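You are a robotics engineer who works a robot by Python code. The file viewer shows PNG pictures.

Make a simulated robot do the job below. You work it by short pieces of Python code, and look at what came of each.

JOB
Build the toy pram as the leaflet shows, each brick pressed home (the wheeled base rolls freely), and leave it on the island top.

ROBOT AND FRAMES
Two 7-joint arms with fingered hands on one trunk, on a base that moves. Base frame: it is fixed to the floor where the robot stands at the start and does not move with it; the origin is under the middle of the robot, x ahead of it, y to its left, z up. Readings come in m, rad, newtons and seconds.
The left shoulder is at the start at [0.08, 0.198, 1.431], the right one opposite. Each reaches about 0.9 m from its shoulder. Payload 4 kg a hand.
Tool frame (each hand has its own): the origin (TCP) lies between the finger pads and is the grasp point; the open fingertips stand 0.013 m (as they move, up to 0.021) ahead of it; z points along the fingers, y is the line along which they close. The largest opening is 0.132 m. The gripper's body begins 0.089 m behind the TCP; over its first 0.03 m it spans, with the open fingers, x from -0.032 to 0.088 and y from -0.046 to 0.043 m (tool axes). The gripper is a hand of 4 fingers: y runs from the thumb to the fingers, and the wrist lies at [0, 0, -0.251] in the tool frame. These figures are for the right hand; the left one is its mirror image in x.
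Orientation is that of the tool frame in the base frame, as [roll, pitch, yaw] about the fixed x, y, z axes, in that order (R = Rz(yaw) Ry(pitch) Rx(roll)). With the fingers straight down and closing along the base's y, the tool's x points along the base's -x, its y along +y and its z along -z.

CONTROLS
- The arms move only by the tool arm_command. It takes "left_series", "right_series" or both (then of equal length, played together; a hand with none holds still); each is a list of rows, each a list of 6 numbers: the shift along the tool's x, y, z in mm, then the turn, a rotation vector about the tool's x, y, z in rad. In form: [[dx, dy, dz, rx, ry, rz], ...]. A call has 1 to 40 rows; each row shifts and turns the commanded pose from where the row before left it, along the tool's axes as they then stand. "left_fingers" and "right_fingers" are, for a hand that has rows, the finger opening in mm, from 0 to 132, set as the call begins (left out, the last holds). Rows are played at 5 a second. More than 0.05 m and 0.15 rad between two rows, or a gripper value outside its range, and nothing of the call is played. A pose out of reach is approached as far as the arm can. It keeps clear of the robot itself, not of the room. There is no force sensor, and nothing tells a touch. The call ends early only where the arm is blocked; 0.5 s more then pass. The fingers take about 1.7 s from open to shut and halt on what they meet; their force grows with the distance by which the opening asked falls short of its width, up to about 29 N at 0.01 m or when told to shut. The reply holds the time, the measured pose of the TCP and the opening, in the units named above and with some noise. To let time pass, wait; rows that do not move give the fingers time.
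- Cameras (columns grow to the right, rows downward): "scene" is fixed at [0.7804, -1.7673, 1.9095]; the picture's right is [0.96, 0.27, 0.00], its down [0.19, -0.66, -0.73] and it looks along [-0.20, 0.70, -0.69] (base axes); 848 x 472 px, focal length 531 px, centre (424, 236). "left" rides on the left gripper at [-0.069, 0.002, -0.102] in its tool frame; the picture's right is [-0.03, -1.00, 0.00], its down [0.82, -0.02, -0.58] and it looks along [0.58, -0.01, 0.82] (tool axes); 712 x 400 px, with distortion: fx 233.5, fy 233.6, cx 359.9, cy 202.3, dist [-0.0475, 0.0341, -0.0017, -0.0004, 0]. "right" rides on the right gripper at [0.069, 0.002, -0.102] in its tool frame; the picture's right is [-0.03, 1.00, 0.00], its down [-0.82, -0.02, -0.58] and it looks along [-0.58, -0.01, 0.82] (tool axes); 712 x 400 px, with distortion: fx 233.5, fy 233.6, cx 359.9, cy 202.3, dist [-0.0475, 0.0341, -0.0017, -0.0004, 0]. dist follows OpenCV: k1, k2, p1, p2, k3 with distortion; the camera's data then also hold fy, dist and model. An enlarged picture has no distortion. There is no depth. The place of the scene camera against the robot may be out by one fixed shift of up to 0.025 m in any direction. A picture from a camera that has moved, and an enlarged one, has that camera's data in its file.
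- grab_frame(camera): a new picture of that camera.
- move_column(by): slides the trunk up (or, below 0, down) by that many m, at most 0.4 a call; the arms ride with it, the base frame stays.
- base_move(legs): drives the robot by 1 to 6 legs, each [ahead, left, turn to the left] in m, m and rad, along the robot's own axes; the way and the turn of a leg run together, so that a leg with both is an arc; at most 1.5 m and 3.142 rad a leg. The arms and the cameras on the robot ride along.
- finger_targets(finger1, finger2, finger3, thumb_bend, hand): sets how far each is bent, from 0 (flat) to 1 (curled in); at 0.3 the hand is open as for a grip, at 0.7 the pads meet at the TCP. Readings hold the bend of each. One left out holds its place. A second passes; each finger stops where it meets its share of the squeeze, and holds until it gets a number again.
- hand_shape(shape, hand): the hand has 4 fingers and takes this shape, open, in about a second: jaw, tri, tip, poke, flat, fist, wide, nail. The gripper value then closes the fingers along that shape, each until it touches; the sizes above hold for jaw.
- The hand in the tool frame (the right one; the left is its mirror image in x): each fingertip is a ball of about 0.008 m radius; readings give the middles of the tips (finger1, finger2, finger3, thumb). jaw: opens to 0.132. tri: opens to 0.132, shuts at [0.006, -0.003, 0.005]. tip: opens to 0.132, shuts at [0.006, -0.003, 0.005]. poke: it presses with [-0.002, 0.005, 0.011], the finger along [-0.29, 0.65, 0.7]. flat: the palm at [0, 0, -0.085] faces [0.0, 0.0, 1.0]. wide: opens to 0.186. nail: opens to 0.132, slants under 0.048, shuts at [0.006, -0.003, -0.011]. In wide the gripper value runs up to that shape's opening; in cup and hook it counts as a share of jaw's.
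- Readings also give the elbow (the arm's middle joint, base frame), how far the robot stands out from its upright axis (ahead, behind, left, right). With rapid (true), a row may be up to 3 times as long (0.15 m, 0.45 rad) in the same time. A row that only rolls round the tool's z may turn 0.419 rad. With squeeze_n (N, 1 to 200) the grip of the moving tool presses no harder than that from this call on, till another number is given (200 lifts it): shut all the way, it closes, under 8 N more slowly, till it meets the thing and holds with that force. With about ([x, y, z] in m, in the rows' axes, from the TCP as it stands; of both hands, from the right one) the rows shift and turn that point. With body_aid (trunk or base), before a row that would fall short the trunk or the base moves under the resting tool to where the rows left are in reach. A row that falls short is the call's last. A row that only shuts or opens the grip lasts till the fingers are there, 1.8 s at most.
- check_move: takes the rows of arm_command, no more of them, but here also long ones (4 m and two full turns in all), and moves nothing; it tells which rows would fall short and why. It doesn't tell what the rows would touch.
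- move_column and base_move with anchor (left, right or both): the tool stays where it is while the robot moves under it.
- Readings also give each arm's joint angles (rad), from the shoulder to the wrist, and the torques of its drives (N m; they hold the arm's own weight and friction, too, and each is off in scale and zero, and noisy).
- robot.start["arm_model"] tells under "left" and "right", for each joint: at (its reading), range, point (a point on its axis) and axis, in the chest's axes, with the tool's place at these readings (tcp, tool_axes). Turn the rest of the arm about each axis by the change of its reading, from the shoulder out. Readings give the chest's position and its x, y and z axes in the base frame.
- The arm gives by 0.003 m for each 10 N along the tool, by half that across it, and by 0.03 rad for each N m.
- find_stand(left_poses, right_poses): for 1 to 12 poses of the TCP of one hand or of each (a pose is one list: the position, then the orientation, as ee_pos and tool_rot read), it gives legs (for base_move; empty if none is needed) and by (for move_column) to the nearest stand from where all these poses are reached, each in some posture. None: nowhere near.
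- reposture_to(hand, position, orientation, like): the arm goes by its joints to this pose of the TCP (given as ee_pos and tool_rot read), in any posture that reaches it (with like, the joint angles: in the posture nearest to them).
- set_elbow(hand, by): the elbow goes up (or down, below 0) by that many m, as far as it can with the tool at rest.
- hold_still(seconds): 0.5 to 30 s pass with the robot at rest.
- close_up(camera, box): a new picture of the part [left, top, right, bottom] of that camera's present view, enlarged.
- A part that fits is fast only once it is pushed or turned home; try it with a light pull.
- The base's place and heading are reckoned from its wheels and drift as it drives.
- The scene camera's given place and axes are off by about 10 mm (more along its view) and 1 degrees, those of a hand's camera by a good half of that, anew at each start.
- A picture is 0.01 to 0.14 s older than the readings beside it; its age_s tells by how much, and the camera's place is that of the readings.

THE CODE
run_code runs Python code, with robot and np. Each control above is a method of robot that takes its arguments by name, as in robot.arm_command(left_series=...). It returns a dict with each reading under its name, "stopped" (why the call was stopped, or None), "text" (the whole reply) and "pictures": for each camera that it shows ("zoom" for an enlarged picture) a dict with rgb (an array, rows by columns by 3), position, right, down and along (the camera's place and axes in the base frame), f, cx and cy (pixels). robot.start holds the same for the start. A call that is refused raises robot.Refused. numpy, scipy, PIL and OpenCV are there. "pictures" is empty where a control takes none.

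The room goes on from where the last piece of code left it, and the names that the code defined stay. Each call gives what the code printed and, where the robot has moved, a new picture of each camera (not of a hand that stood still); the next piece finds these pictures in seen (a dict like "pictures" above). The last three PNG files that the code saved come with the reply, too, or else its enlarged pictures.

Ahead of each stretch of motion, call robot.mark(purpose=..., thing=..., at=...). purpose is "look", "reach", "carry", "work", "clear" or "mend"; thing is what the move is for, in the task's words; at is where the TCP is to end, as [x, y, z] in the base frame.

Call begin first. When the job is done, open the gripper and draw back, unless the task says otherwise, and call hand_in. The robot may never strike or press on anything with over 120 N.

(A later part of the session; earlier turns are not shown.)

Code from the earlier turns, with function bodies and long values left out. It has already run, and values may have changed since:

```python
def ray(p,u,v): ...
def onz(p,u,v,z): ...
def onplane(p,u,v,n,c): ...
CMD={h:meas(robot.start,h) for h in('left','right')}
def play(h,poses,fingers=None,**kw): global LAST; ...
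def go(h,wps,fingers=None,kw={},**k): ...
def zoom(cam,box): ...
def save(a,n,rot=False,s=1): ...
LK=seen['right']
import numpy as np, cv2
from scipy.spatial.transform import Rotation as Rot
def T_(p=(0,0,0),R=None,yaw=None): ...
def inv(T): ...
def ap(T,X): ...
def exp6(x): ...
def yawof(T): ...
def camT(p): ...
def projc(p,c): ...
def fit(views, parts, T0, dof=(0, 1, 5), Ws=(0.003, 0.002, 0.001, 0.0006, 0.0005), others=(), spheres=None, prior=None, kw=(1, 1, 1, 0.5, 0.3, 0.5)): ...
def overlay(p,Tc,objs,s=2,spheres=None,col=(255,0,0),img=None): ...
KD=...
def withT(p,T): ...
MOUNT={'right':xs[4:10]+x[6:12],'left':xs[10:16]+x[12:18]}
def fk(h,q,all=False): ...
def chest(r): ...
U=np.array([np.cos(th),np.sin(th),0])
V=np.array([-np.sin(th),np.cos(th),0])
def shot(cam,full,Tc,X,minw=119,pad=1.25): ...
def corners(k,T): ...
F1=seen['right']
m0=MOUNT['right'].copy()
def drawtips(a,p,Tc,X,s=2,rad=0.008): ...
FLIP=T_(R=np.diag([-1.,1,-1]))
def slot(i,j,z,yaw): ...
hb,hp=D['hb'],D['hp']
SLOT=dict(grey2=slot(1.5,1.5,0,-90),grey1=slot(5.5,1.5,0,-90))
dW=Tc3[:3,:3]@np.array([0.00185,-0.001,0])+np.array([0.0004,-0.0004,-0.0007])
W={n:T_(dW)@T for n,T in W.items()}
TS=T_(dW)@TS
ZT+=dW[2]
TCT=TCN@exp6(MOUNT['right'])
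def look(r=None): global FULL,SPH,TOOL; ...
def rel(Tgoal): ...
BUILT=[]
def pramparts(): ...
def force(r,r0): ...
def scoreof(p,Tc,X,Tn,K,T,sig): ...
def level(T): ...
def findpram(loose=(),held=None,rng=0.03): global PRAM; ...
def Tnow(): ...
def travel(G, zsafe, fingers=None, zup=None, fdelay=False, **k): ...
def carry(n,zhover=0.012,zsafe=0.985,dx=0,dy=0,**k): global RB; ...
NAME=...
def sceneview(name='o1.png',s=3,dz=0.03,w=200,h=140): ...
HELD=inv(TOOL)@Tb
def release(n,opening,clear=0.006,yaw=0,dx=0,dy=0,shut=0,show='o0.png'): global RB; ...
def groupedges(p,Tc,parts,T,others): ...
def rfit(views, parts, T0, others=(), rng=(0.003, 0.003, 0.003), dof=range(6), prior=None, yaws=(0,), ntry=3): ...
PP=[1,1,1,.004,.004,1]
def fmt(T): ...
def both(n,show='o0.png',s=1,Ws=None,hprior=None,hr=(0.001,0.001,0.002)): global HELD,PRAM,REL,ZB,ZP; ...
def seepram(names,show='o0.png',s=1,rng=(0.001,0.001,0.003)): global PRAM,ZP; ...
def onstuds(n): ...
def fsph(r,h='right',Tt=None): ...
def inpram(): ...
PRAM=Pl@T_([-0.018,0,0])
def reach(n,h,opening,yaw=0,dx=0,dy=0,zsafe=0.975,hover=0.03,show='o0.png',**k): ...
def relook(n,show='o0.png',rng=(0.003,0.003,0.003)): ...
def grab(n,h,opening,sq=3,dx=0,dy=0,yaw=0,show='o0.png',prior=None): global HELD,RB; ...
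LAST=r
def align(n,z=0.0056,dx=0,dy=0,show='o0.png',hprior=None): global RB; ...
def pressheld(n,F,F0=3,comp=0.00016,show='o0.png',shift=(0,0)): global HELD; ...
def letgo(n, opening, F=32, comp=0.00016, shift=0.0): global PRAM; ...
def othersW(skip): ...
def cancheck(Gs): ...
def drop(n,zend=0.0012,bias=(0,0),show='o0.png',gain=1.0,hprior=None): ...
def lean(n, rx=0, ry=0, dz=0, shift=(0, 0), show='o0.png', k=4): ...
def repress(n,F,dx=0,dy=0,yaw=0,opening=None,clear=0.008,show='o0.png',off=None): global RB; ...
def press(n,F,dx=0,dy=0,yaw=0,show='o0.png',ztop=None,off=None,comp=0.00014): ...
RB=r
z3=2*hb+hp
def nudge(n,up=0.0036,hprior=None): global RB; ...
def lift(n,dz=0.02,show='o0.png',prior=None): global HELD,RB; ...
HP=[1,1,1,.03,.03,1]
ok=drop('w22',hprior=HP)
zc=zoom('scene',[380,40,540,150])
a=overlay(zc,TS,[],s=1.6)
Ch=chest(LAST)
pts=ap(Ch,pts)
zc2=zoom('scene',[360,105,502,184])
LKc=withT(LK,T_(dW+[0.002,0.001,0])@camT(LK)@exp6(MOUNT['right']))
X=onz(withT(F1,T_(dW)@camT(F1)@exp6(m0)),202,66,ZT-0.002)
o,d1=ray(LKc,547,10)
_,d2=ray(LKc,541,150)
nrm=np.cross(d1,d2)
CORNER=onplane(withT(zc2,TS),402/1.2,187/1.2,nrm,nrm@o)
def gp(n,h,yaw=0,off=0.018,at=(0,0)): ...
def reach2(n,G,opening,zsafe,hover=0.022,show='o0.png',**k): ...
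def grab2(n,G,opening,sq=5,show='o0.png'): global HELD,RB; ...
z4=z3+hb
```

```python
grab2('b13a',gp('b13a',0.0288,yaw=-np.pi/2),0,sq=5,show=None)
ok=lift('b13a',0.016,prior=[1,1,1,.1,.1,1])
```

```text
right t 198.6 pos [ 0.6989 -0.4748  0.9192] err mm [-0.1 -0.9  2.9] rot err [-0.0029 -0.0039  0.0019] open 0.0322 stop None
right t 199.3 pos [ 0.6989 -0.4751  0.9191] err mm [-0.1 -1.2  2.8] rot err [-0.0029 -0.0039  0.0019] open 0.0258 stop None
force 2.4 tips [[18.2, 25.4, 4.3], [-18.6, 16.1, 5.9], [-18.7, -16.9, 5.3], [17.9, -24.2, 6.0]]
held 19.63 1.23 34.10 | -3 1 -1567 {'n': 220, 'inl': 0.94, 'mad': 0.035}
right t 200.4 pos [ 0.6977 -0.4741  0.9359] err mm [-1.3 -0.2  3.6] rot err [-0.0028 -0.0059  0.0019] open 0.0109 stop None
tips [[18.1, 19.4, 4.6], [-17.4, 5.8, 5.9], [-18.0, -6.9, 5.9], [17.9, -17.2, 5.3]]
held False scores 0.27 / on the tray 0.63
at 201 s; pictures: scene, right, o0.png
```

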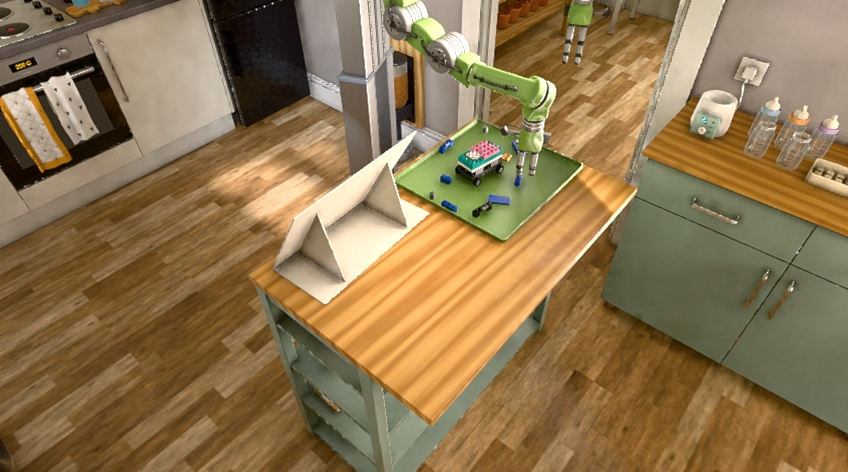

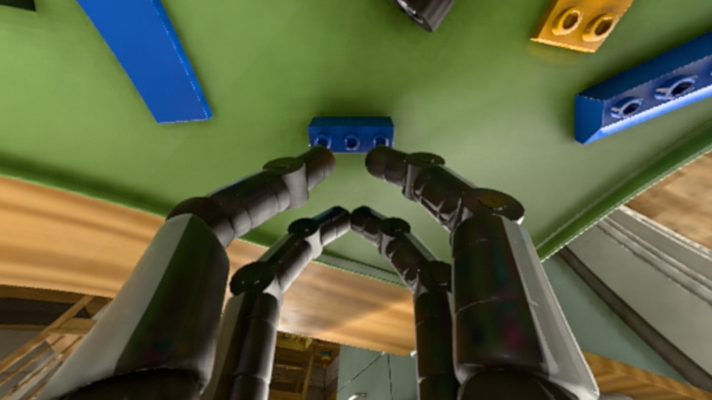

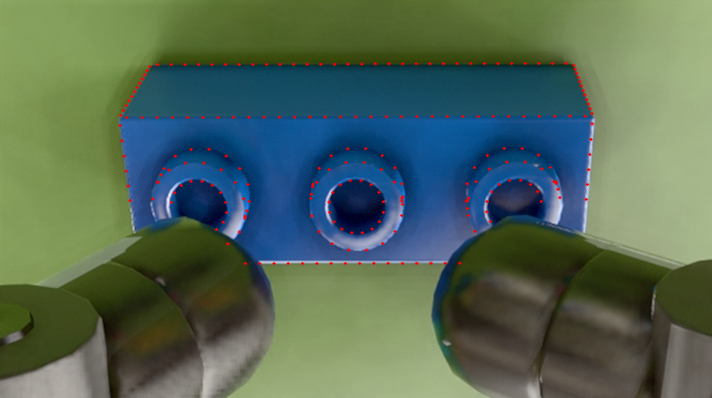

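```python
def grab2(n,G,opening,sq=5,show='o0.png',wait=7):
    global RB,HELD
    RB=LAST
    r=go('right',[rel(G)],v=0.016,vend=0.004,vstart=0.01,acc=0.005)
    r=play('right',[CMD['right']]*wait,fingers=opening,squeeze_n=sq);print('force',force(r,RB),'tips',(np.array(r['right_fingertips'])*1000).round(1).tolist())
    look();Tc=TOOL@TCT;k=KD[n];p=shot('right',FULL,Tc,corners(k,W[n]),pad=1.5)
    T,info=rfit([(p,Tc)],[(k,np.eye(4))],W[n],dof=range(5 if k=='round' else 6),rng=(0.004,0.004,0.003),prior=[1,1,1,.05,.05,1])
    HELD=inv(TOOL)@T;print('held',fmt(T_(HELD[:3,3],HELD[:3,:3]@FLIP[:3,:3])),info)
    if show:save(overlay(p,Tc,[(k,T)],spheres=SPH,s=1),show)
robot.mark(purpose='mend',thing=NAME['b13a'],at=gp('b13a',0.028,yaw=-np.pi/2)[:3,3].tolist())
r=play('right',[CMD['right']],fingers=35,squeeze_n=8)
look();T=relook('b13a',show=None)
grab2('b13a',gp('b13a',0.0282,yaw=-np.pi/2,off=0.0175),0,sq=6,wait=6)
```

```text
right t 201.4 pos [ 0.6978 -0.4745  0.9359] err mm [-1.2 -0.6  3.6] rot err [-0.0028 -0.0059  0.0019] open 0.0348 stop None
b13a shift -0.27 -0.14 -0.02 | 0 0 -2 {'n': 265, 'inl': 0.97, 'mad': 0.054} in tool [19.3  0.5 49.6]
right t 202.3 pos [ 0.6969 -0.4731  0.9188] err mm [-0.5  0.5  3.1] rot err [ 0.0034 -0.0042  0.0025] open 0.0351 stop None
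right t 204.0 pos [ 0.6967 -0.473   0.9183] err mm [-0.7  0.6  2.6] rot err [ 0.0034 -0.0042  0.0025] open 0.0216 stop None
force 2.1 tips [[17.3, 25.4, 5.5], [-18.7, 7.4, 6.6], [-17.6, -6.9, 6.1], [18.3, -25.8, 4.3]]
held 18.67 -0.57 33.08 | 6 5 -1573 {'n': 223, 'inl': 0.96, 'mad': 0.043}
at 204 s; pictures: scene, right, o0.png
```

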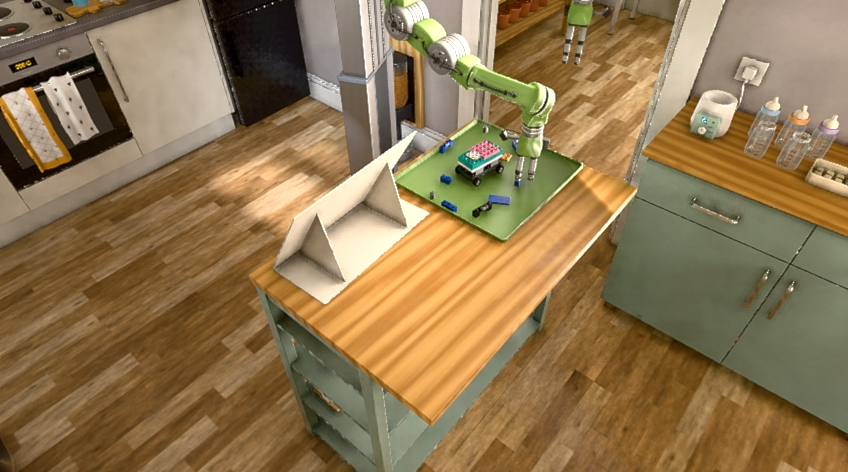

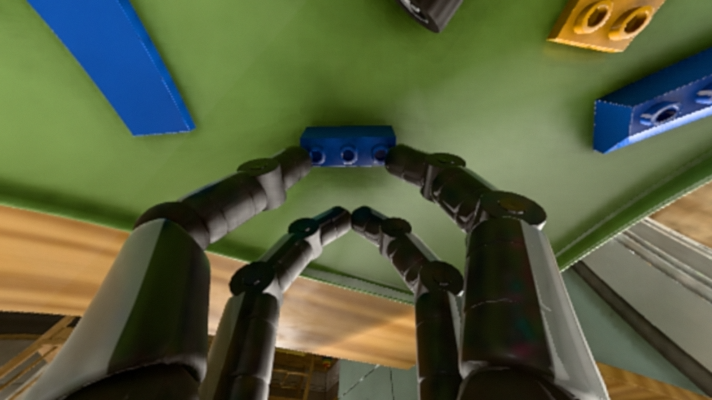

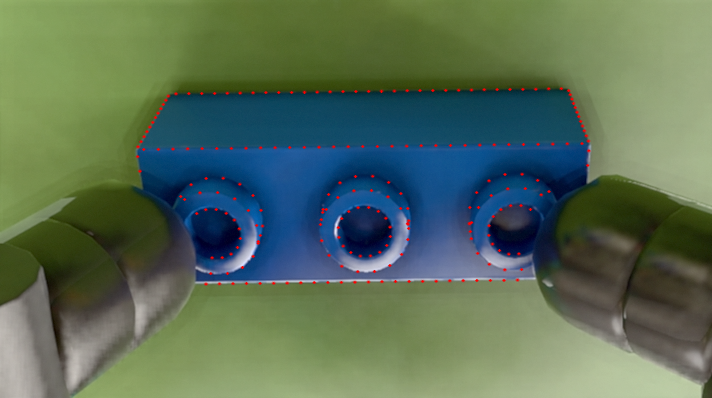

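```python
import os
print(LAST['text'])
look();Tc=TOOL@TCT
save(FULL,'o0.png',s=2)
p=shot('right',FULL,Tc,corners('b13',W['b13a']),pad=1.8);save(p,'o1.png',s=1.5)
save(robot.grab_frame(camera='scene')['pictures']['scene'],'o2.png',s=1.5)
```

```text
time_s: 204.0
left_ee_pos: [0.7611, -0.0956, 1.1496]
left_tool_rot: [3.141, -0.003, 3.141]
left_opening: 0.1318
left_shape: jaw
left_bend: [0.3, 0.3, 0.3, 0.3]
left_fingertips: [[-0.0176, 0.0742, 0.0056], [0.0181, 0.0744, 0.0035], [0.0183, -0.0732, 0.006], [-0.0185, -0.074, 0.0053]]
left_joint angles: [-0.393, 0.684, 0.651, 0.693, 1.95, 2.747, -2.368]
left_joint torques: [0.38, 20.26, 12.92, 6.98, 0.29, 0.03, -0.01]
left_elbow: [0.4907, 0.0151, 1.3013]
right_ee_pos: [0.6967, -0.473, 0.9183]
right_tool_rot: [3.135, -0.002, -3.136]
right_opening: 0.0216
right_shape: jaw
right_bend: [0.6, 0.7, 0.7, 0.59]
right_fingertips: [[0.0173, 0.0254, 0.0055], [-0.0187, 0.0074, 0.0066], [-0.0176, -0.0069, 0.0061], [0.0183, -0.0258, 0.0043]]
right_joint angles: [0.412, 0.223, 0.77, 0.578, 2.531, 1.913, 0.538]
right_joint torques: [0.09, 13.11, 11.04, 5.76, -0.05, 0.06, 0.11]
right_elbow: [0.4143, -0.3528, 1.2097]
right joints allow a turn about the tool's z of: [2.443, -3.665]
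trunk travel left (down, up): [-0.842, -0.002]
robot x, y, heading: [0.155, -0.0788, 0.004]
stands out: [0.703, 0.275, 0.285, 0.464]
chest position: [0.1572, -0.0768, 1.4329]
chest axes: [[1.0, 0.0005, -0.0029], [-0.0005, 1.0, 0.0012], [0.0029, -0.0012, 1.0]]
at 204 s; pictures: o0.png, o1.png, o2.png
```

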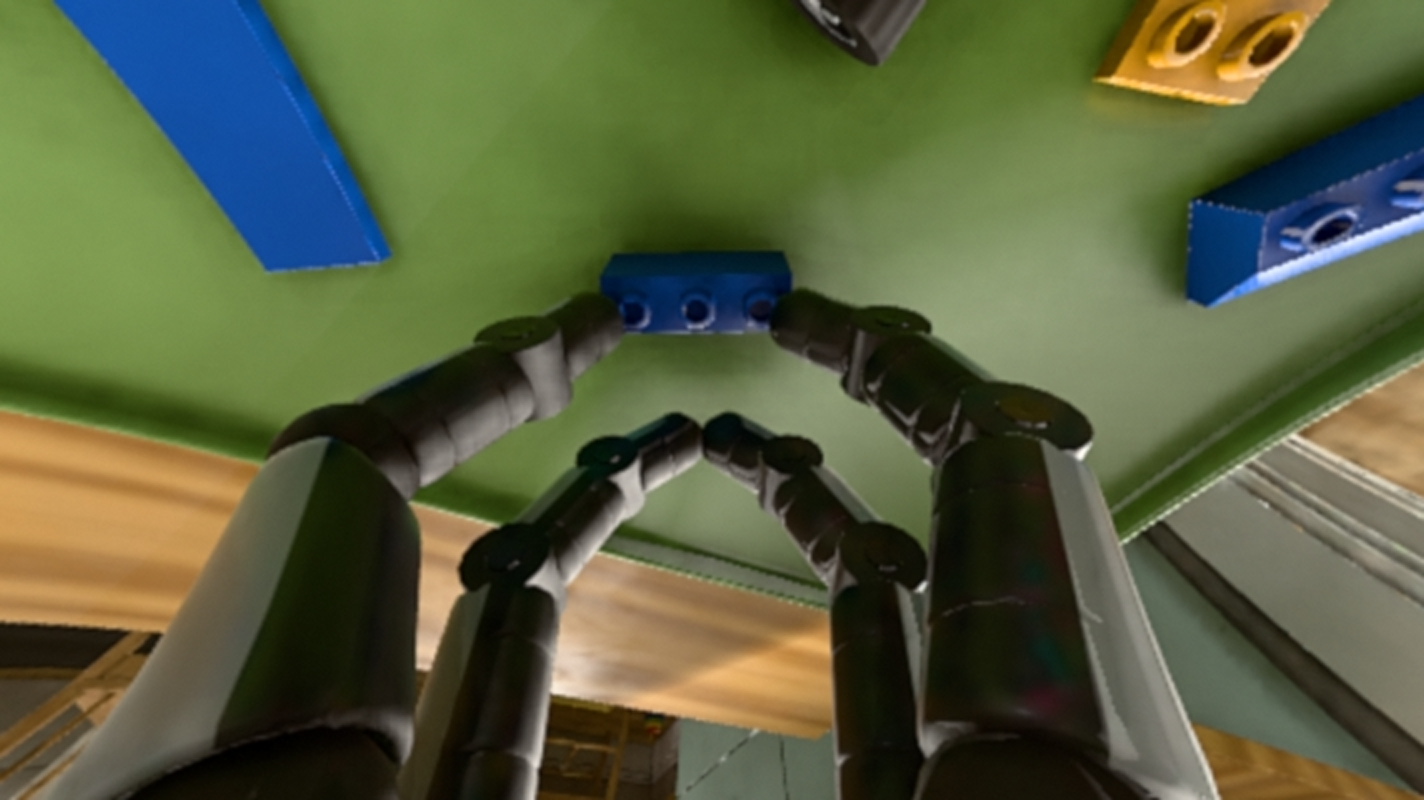

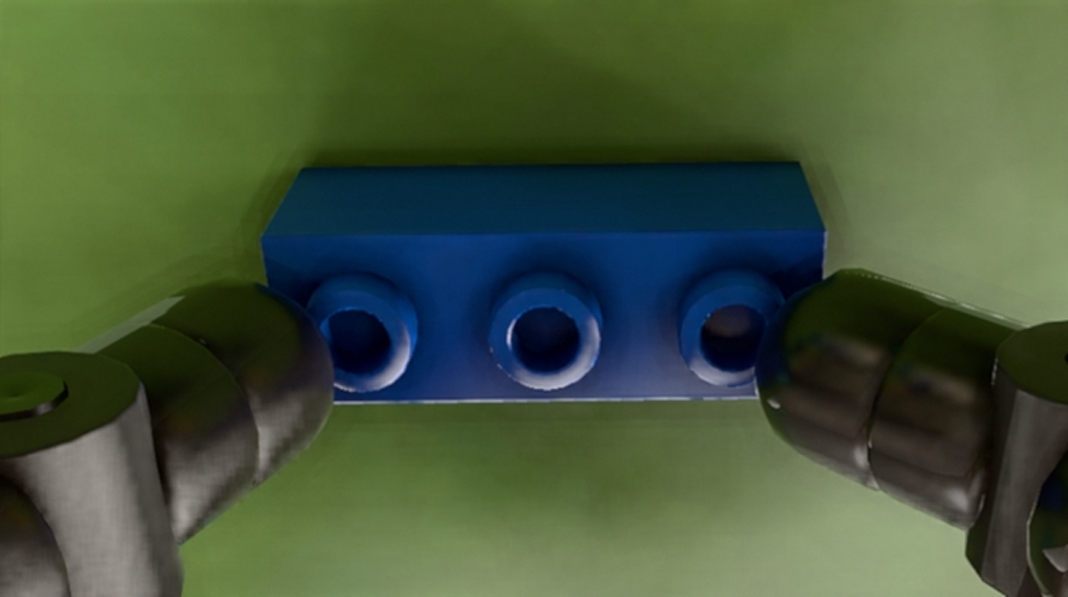

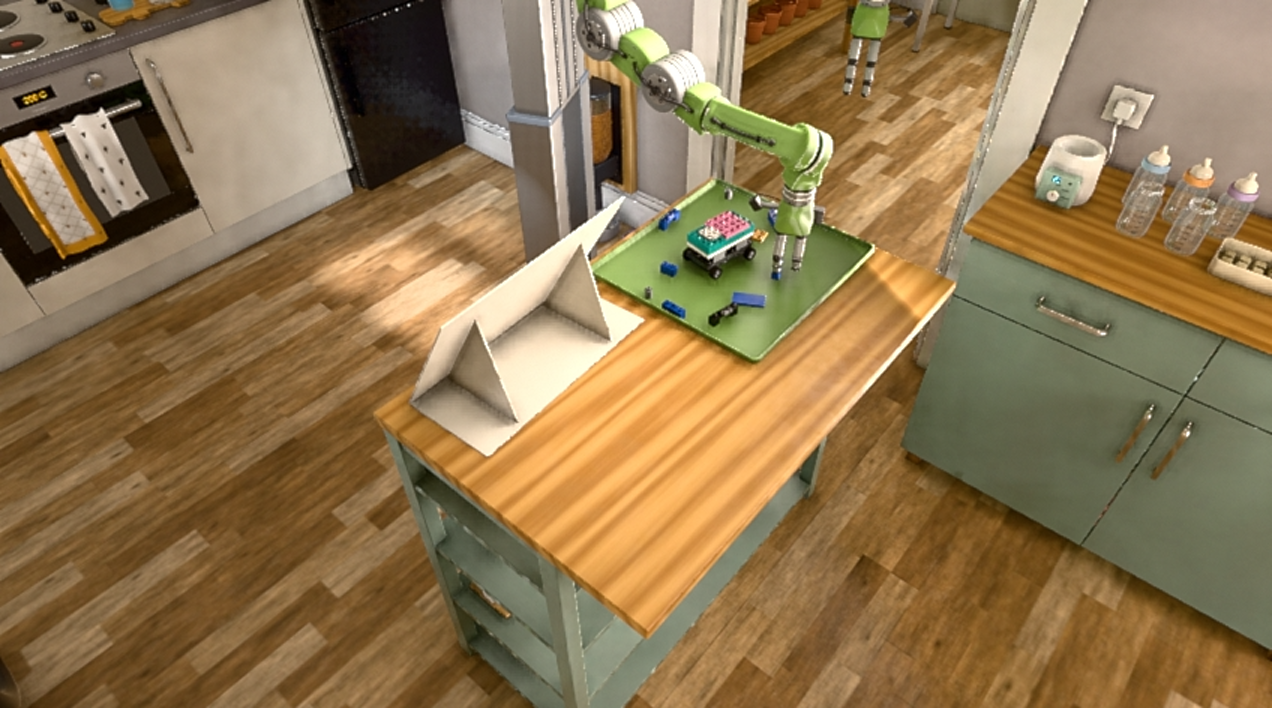

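```python
robot.mark(purpose='reach',thing=NAME['b13a'],at=TOOL[:3,3].tolist())
r0=LAST
r=play('right',[CMD['right']]*3,fingers=0,squeeze_n=10);print('force',force(r,r0),'tips',(np.array(r['right_fingertips'])*1000).round(1).tolist())
look();Tc=TOOL@TCT;n='b13a';k=KD[n];p=shot('right',FULL,Tc,corners(k,W[n]),pad=1.6)
T,info=rfit([(p,Tc)],[(k,np.eye(4))],TOOL@HELD,dof=range(6),rng=(0.003,0.003,0.003),prior=[1,1,1,.05,.05,1])
HELD=inv(TOOL)@T;print('held',fmt(T_(HELD[:3,3],HELD[:3,:3]@FLIP[:3,:3])),info)
save(overlay(p,Tc,[(k,T)],spheres=SPH,s=1),'o0.png')
```

```text
right t 205.0 pos [ 0.6979 -0.4719  0.9196] err mm [0.5 1.7 3.9] rot err [ 0.0014 -0.0042  0.0015] open 0.0199 stop None
force 1.8 tips [[18.0, 21.6, 3.3], [-17.5, 5.0, 3.6], [-17.8, -4.4, 3.6], [18.7, -19.1, 4.5]]
held 18.85 -1.36 34.77 | 5 2 -1573 {'n': 181, 'inl': 0.96, 'mad': 0.036}
at 205 s; pictures: scene, o0.png
```

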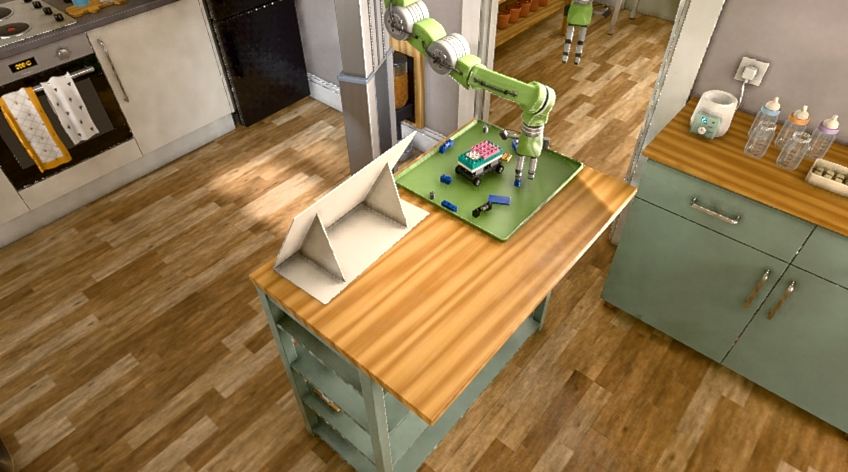

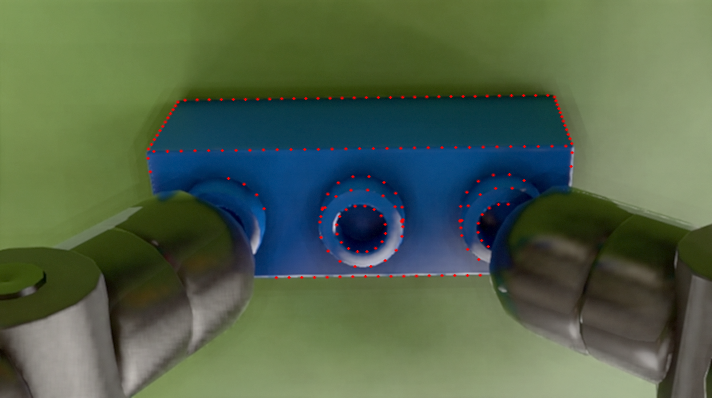

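```python
ok=lift('b13a',0.014,prior=[1,1,1,.1,.1,1])
```

```text
right t 205.9 pos [ 0.6971 -0.4732  0.9315] err mm [-0.3  0.4  1.8] rot err [ 0.0034 -0.0052  0.0025] open 0.0186 stop None
tips [[18.4, 19.4, 3.6], [-18.0, 4.3, 4.6], [-18.0, -5.5, 3.4], [17.9, -20.5, 5.3]]
held True scores 0.67 / on the tray 0.62
held 19.18 -2.07 35.15 | -27 -8 -1577 {'n': 179, 'inl': 0.98, 'mad': 0.046}
at 206 s; pictures: scene, right, o0.png
```

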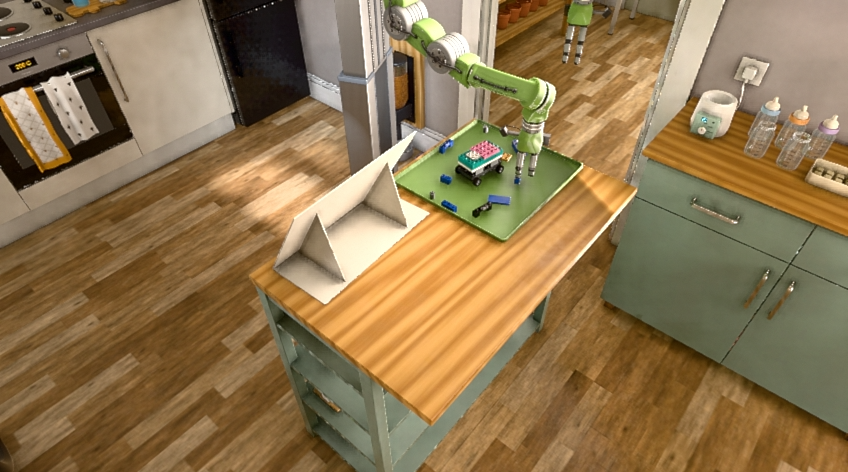

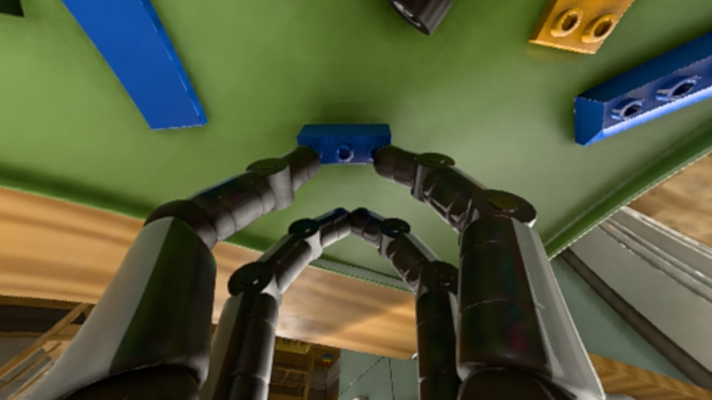

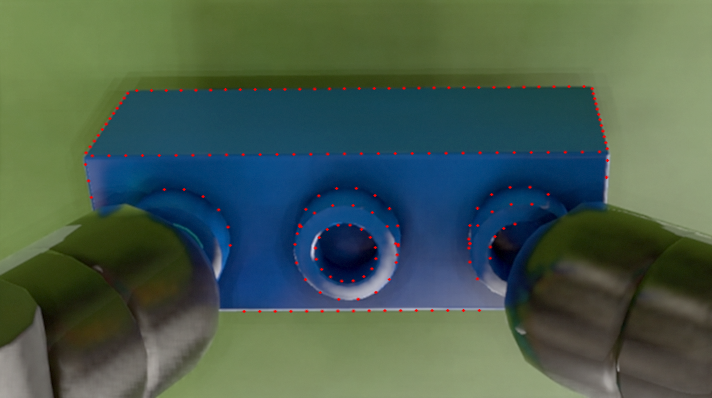

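```python
n='b13a'
Tt=level(PRAM)@SLOT[n];G=Tt@T_([-0.002,0.002,0.014])@inv(HELD)
print('G',G[:3,3].round(4),'tool yaw',np.degrees(yawof(G@FLIP)).round(1),'now',np.degrees(yawof(TOOL@FLIP)).round(1),'pram yaw',np.degrees(yawof(PRAM)).round(1))
print('tilt',(Rot.from_matrix((level(G@FLIP)[:3,:3]).T@(G@FLIP)[:3,:3]).as_rotvec()*1000).round(0))
print(fmt(SLOT[n]),HP,PP)
inpram()
cancheck([T_([0,0,0.08])@TOOL,T_([0,0,0.01])@G,G])
```

```text
G [ 0.5258 -0.4937  1.0119] tool yaw -34.2 now 0.3 pram yaw 56.2
tilt [-22. -12.  -0.]
-40.00 24.00 44.80 | 0 0 0 [1, 1, 1, 0.03, 0.03, 1] [1, 1, 1, 0.004, 0.004, 1]
round1 x 167..189 y 142..164 yaw 1
barch x -25..41 y 148..180 yaw 72
slope x 158..215 y -34..37 yaw 119
orange x 100..141 y -19..23 yaw -11
b12 x -120..-96 y 15..50 yaw -17
b13a x 38..87 y -130..-90 yaw 90
round2 x -200..-177 y -9..13 yaw -75
b13b x -196..-173 y -94..-44 yaw -25
tile x -79..-14 y -171..-101 yaw 5
karch x -153..-88 y -149..-131 yaw 55
every row is in reach
at 206 s; pictures: scene
```

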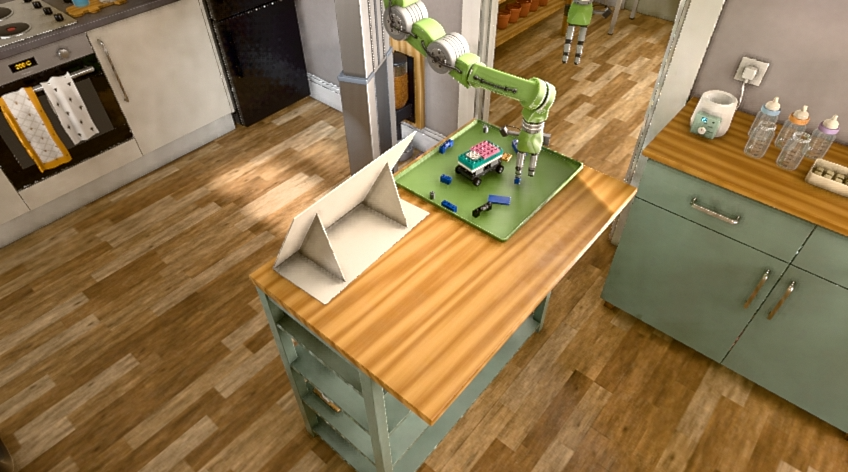

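```python
r=carry(n,zhover=0.014,zsafe=1.018,dx=-0.002,dy=0.002,v=0.032)
del W[n];look();findpram(held=n,rng=0.02);both(n,hprior=[1,1,1,.06,.06,1])
```

```text
right t 208.4 pos [ 0.526  -0.4942  1.0109] err mm [-0.5  0.2  0.8] rot err [0.0034 0.0008 0.0043] open 0.0183 stop None
tips [ 19.4   3.6   4.3   4.6  -5.5   3.4 -20.5   5.3]
roll search: dx 2 dy 0 mm, score 0.480; next best 0.327 at 17
pram shift 0.41 -0.06 -0.09 | 3 -0 -0 {'n': 1875, 'inl': 0.94, 'mad': 0.085}
held 20.05 -1.99 35.22 | -58 11 -1576 {'n': 181, 'inl': 0.98, 'mad': 0.031}
b13a from its seat: -4.83 2.04 13.36 | 31 -8 1
at 208 s; pictures: scene, right, o0.png
```

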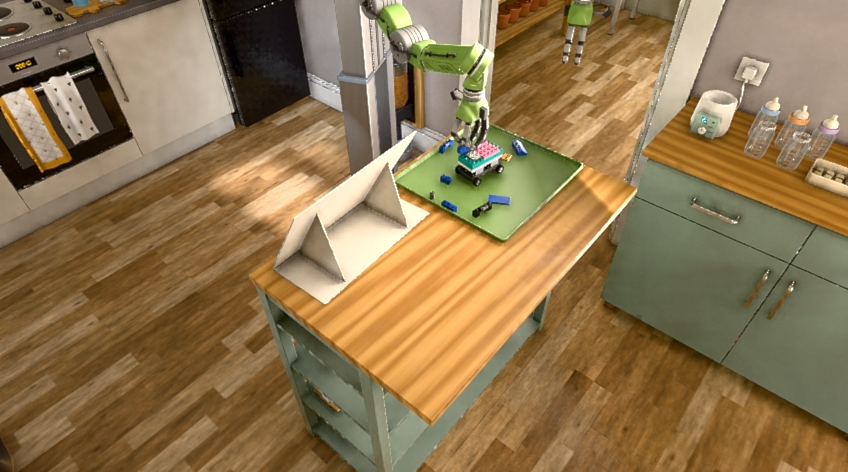

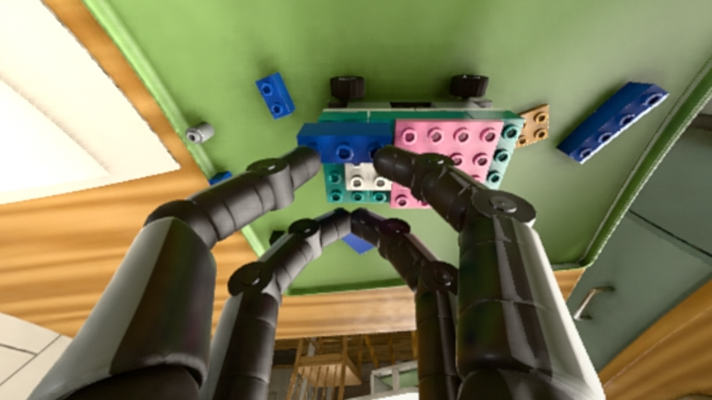

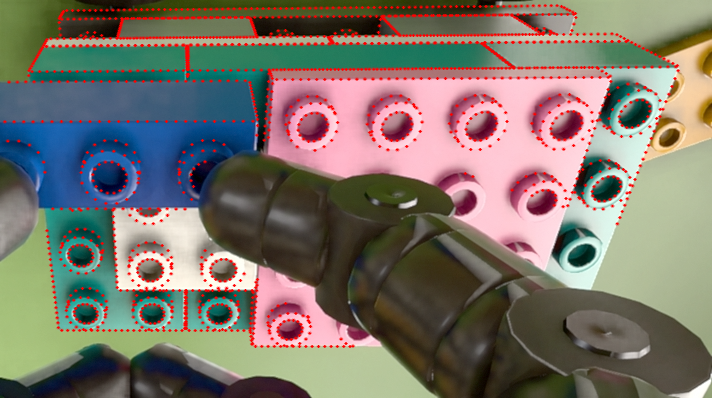

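```python
HS=[1,1,1,.06,.06,1]
align(n,z=0.0072,dx=-0.0002,dy=0.0002,hprior=HS)
```

```text
right t 209.3 pos [ 0.5287 -0.4913  1.0058] err mm [-1.1 -0.5  1.3] rot err [ 0.0023  0.002  -0.0044] open 0.0183 stop None
pram shift -0.40 -0.19 -0.19 | 4 -0 -1 {'n': 1878, 'inl': 0.95, 'mad': 0.077}
held 19.94 -2.13 35.70 | -59 15 -1576 {'n': 181, 'inl': 0.99, 'mad': 0.039}
b13a from its seat: -0.84 0.80 6.99 | 4 4 -8
at 209 s; pictures: scene, right, o0.png
```

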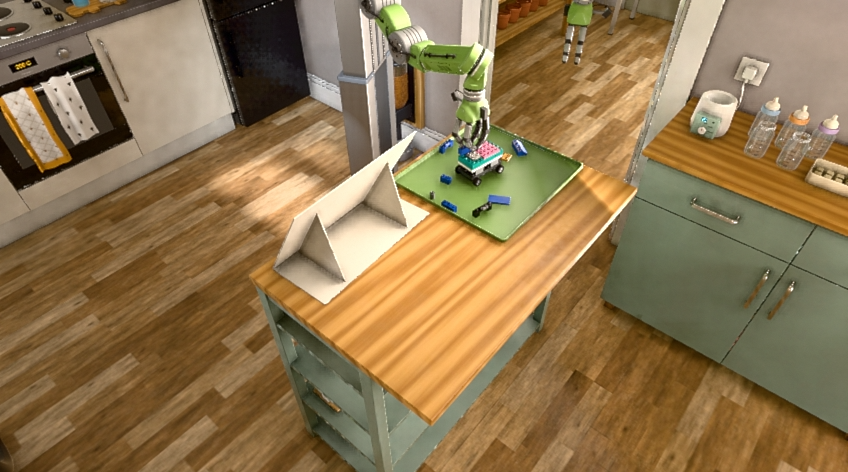

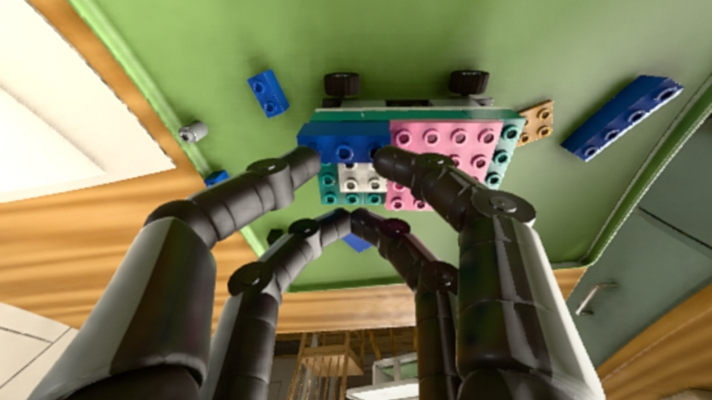

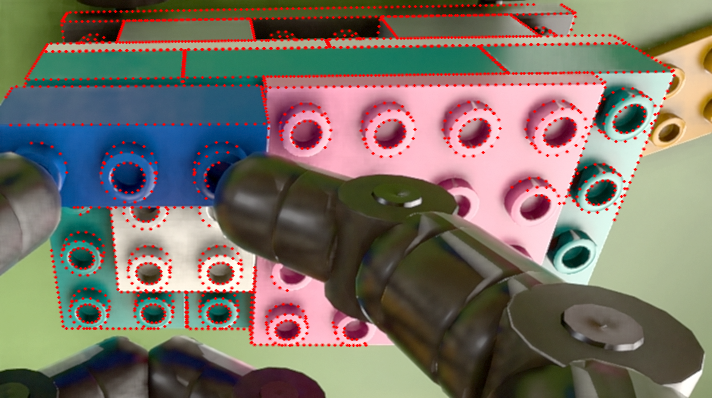

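```python
align(n,z=0.0052,dx=-0.0001,dy=0.0001,hprior=HS,show=None)
ok=drop(n,zend=0.0018,hprior=HS)
```

```text
right t 209.8 pos [ 0.5287 -0.4899  1.0046] err mm [-2.   0.6  1.8] rot err [-0.0065 -0.0034 -0.0031] open 0.0183 stop None
pram shift 0.77 0.29 -0.14 | 2 0 -0 {'n': 1791, 'inl': 0.95, 'mad': 0.076}
held 19.92 -2.18 35.73 | -59 18 -1575 {'n': 181, 'inl': 0.99, 'mad': 0.042}
b13a from its seat: -0.25 -0.05 5.53 | -5 5 0
right t 210.7 pos [ 0.5293 -0.4899  1.0021] err mm [-1.5  0.6  3.3] rot err [-0.0055 -0.0008 -0.0036] open 0.0183 stop None
force 0.8
pram shift -0.65 -0.35 1.07 | 3 1 0 {'n': 1930, 'inl': 0.96, 'mad': 0.087}
held 20.26 -1.81 35.00 | -75 12 -1581 {'n': 180, 'inl': 0.93, 'mad': 0.059}
b13a from its seat: 0.26 0.93 2.79 | 8 -14 7
captured False
at 211 s; pictures: scene, right, o0.png
```

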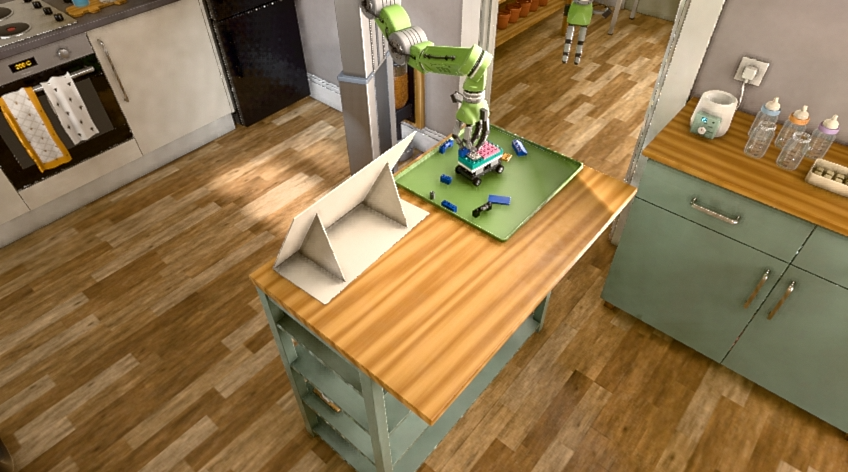

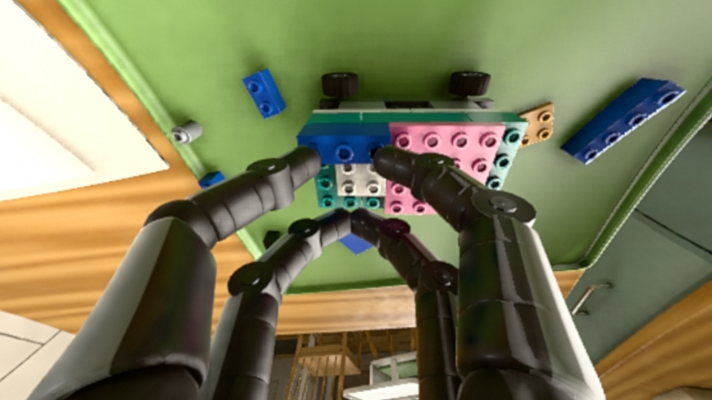

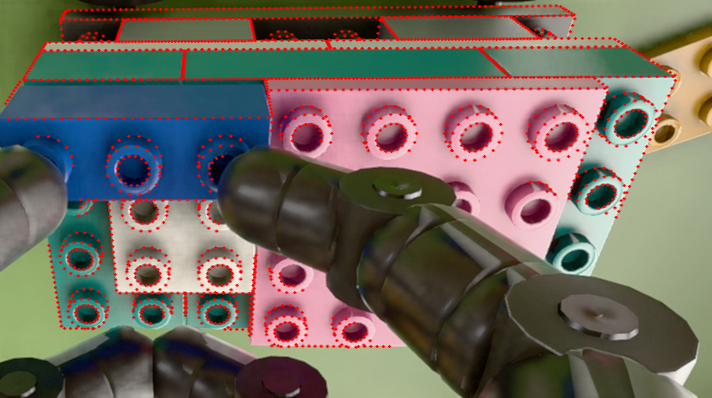

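```python
zq=sceneview('o1.png',s=4,dz=0.045,w=130,h=90)
Tc=TOOL@TCT
p=shot('right',FULL,Tc,np.r_[corners('b13',TOOL@HELD),corners('b24',PRAM@SLOT['teal4'])],pad=1.2)
save(p,'o0.png',s=2)
print(fmt(inv(PRAM)@Tc))
```

```text
-28.37 76.94 178.49 | 2485 -7 -39
at 211 s; pictures: o1.png, o0.png
```

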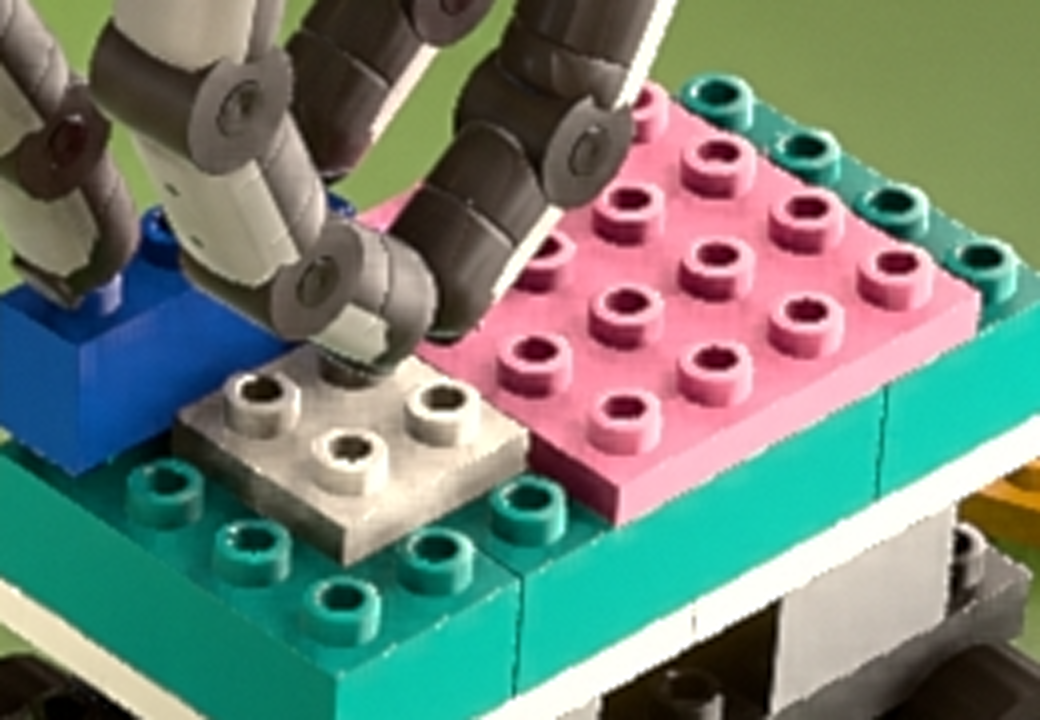

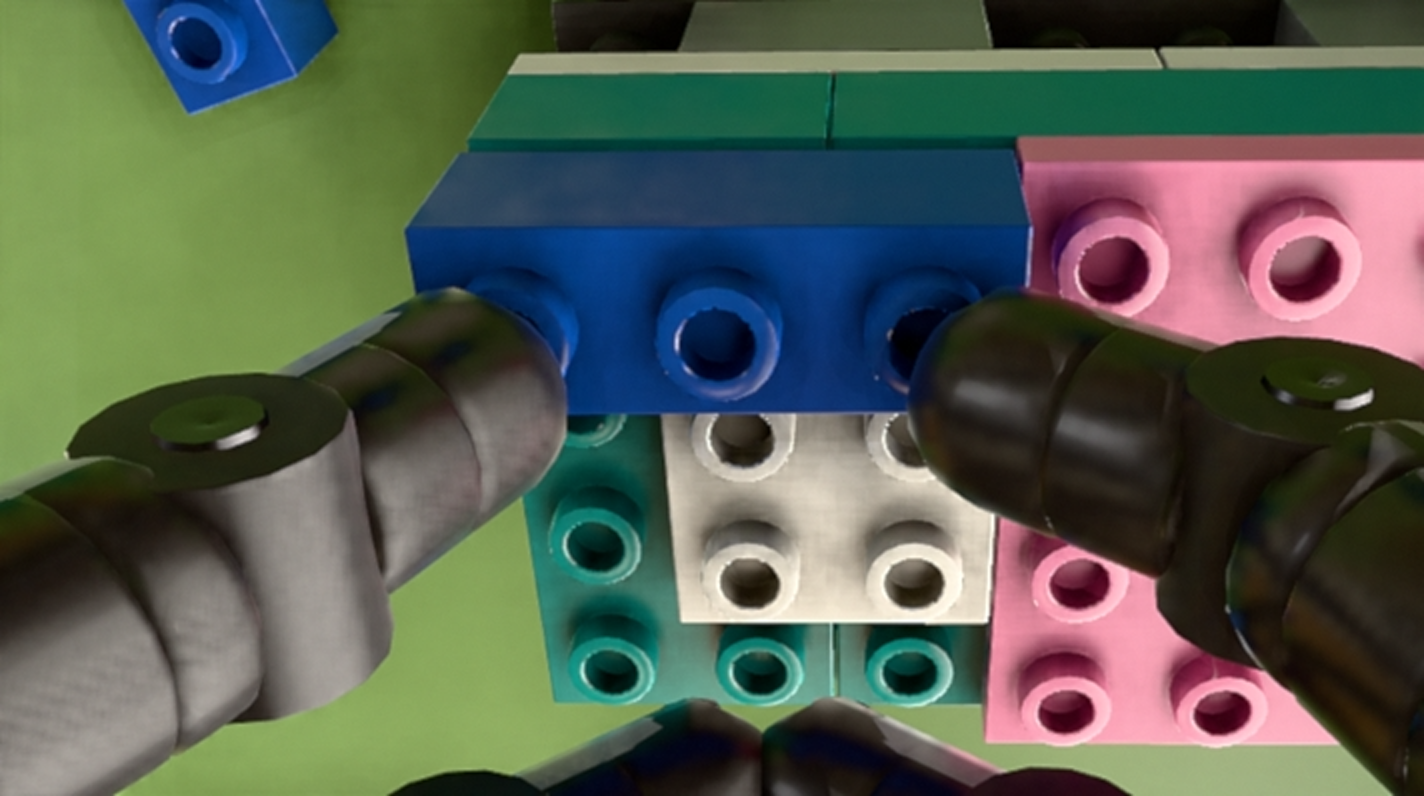

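```python
look();both(n,hprior=HS,s=2)
def scenefit(n,Tb=None,show='o1.png'):
    F=robot.grab_frame(camera='scene')['pictures']['scene'];Tb=TOOL@HELD if Tb is None else Tb;k=KD[n]
    z=shot('scene',F,TS,np.array([(Tb[:3,3]*2+PRAM[:3,3]+[0,0,0.03])/3]),minw=142)
    parts=[q for q,m in zip(pramparts(),['base']+BUILT) if m!=n]
    out=[]
    for a in np.arange(-0.004,0.0041,0.001):
        for b in np.arange(-0.004,0.0041,0.001):
            Tc=TS@T_([a,b,0]);X,Tn,K=groupedges(z,TS,parts,PRAM,[(k,Tb)]) if not out else (X,Tn,K)
            out.append((float(scoreof(z,Tc,X,Tn,K,PRAM,1.0).mean()),a,b))
    _,a,b=max(out);Tc=TS@T_([a,b,0])
    P,ip=fit([(z,Tc)],parts,PRAM,dof=(0,1,5),Ws=(0.0012,0.001,0.001),others=[(k,Tb)],spheres=SPH)
    Tc=PRAM@inv(P)@Tc
    return z,Tc,parts,ip
z,Tcs,parts,ip=scenefit(n);print(ip)
a=overlay(z,Tcs,[(k,PRAM@T) for k,T in parts]+[(KD[n],TOOL@HELD)],spheres=SPH,s=3)
c=(projc(z,ap(inv(Tcs),(TOOL@HELD)[:3,3][None]))[0]*3).astype(int);save(a[max(0,c[1]-200):c[1]+250,max(0,c[0]-250):c[0]+400],'o1.png',s=2)
```

```text
pram shift 0.00 -0.01 0.00 | 3 1 -0 {'n': 1906, 'inl': 0.96, 'mad': 0.084}
held 20.14 -1.71 35.51 | -81 8 -1584 {'n': 180, 'inl': 0.97, 'mad': 0.06}
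b13a from its seat: 0.34 0.77 2.30 | 10 -21 10
{'n': 2589, 'inl': 0.5, 'mad': 0.287}
at 211 s; pictures: o0.png, o1.png
```

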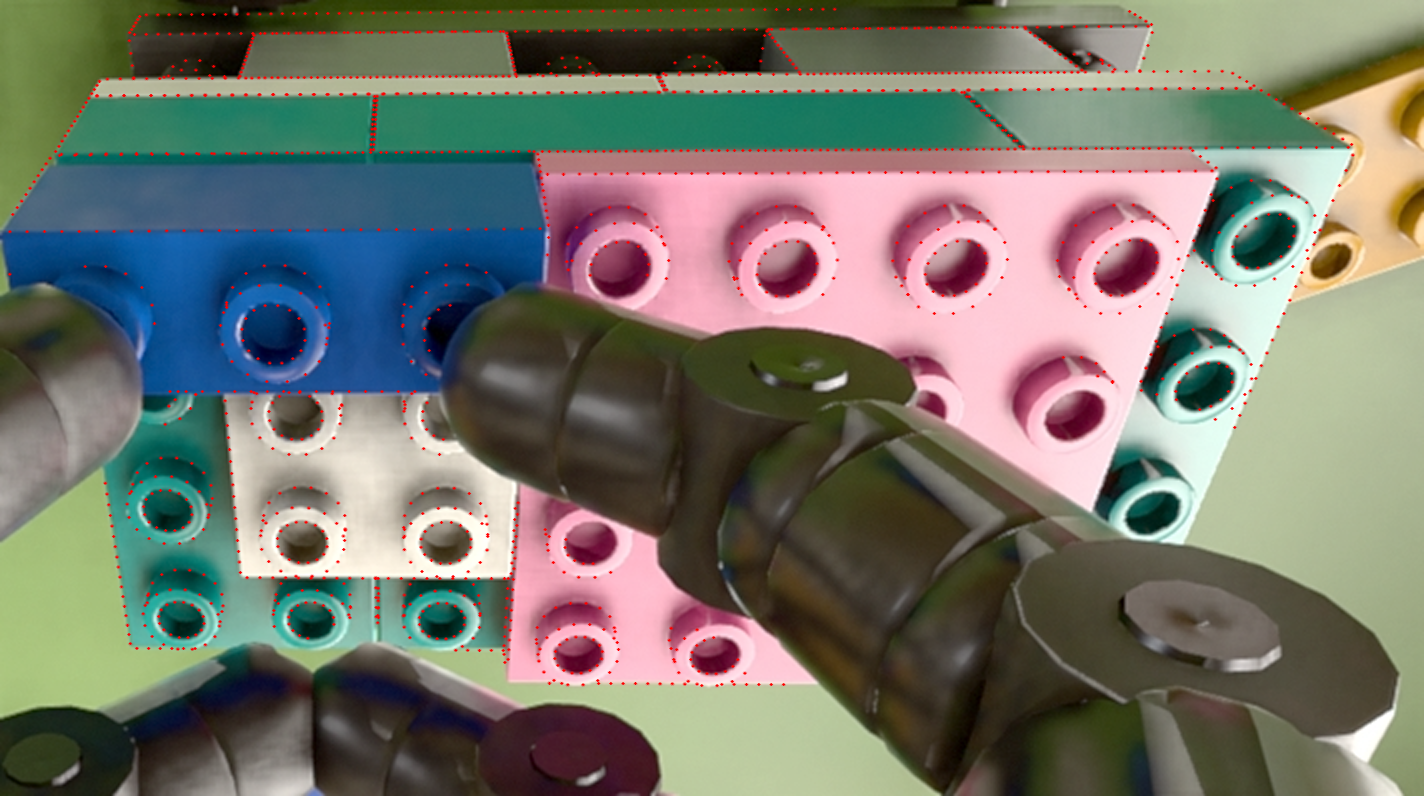

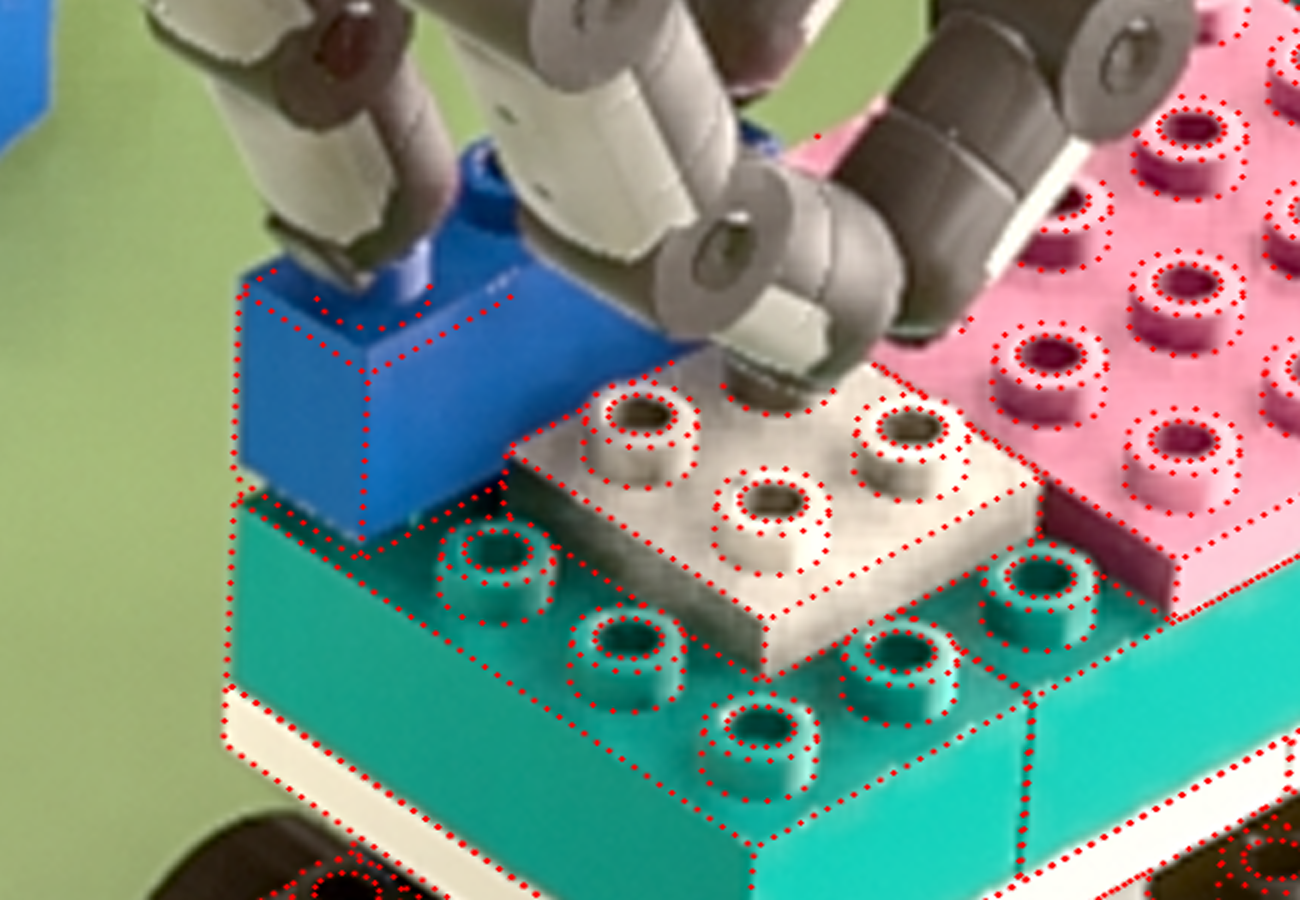

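```python
REL=T_([0,0,0.0034])
pressheld(n,15,F0=2)
zq=sceneview('o1.png',s=3,dz=0.045,w=170,h=110)
```

```text
right t 211.5 pos [ 0.5299 -0.4914  0.9977] err mm [0.2 0.8 9.6] rot err [-0.0055 -0.0008 -0.0036] open 0.0192 stop None
force 13.9 tips [[18.4, 19.4, 3.6], [-18.0, 4.3, 4.6], [-18.0, -5.5, 3.4], [18.6, -21.8, 6.0]]
roll search: dx -2 dy 0 mm, score 0.445; next best 0.308 at 14
pram shift 0.52 -0.01 -0.88 | 4 -0 2 {'n': 1923, 'inl': 0.96, 'mad': 0.097}
b13a from its seat: 0.01 -0.19 -1.21 | 6 -9 5 {'n': 148, 'inl': 0.98, 'mad': 0.072}
tips middle over the pram [-37.4   5.6  75.1]
at 212 s; pictures: scene, right, o0.png, o1.png
```

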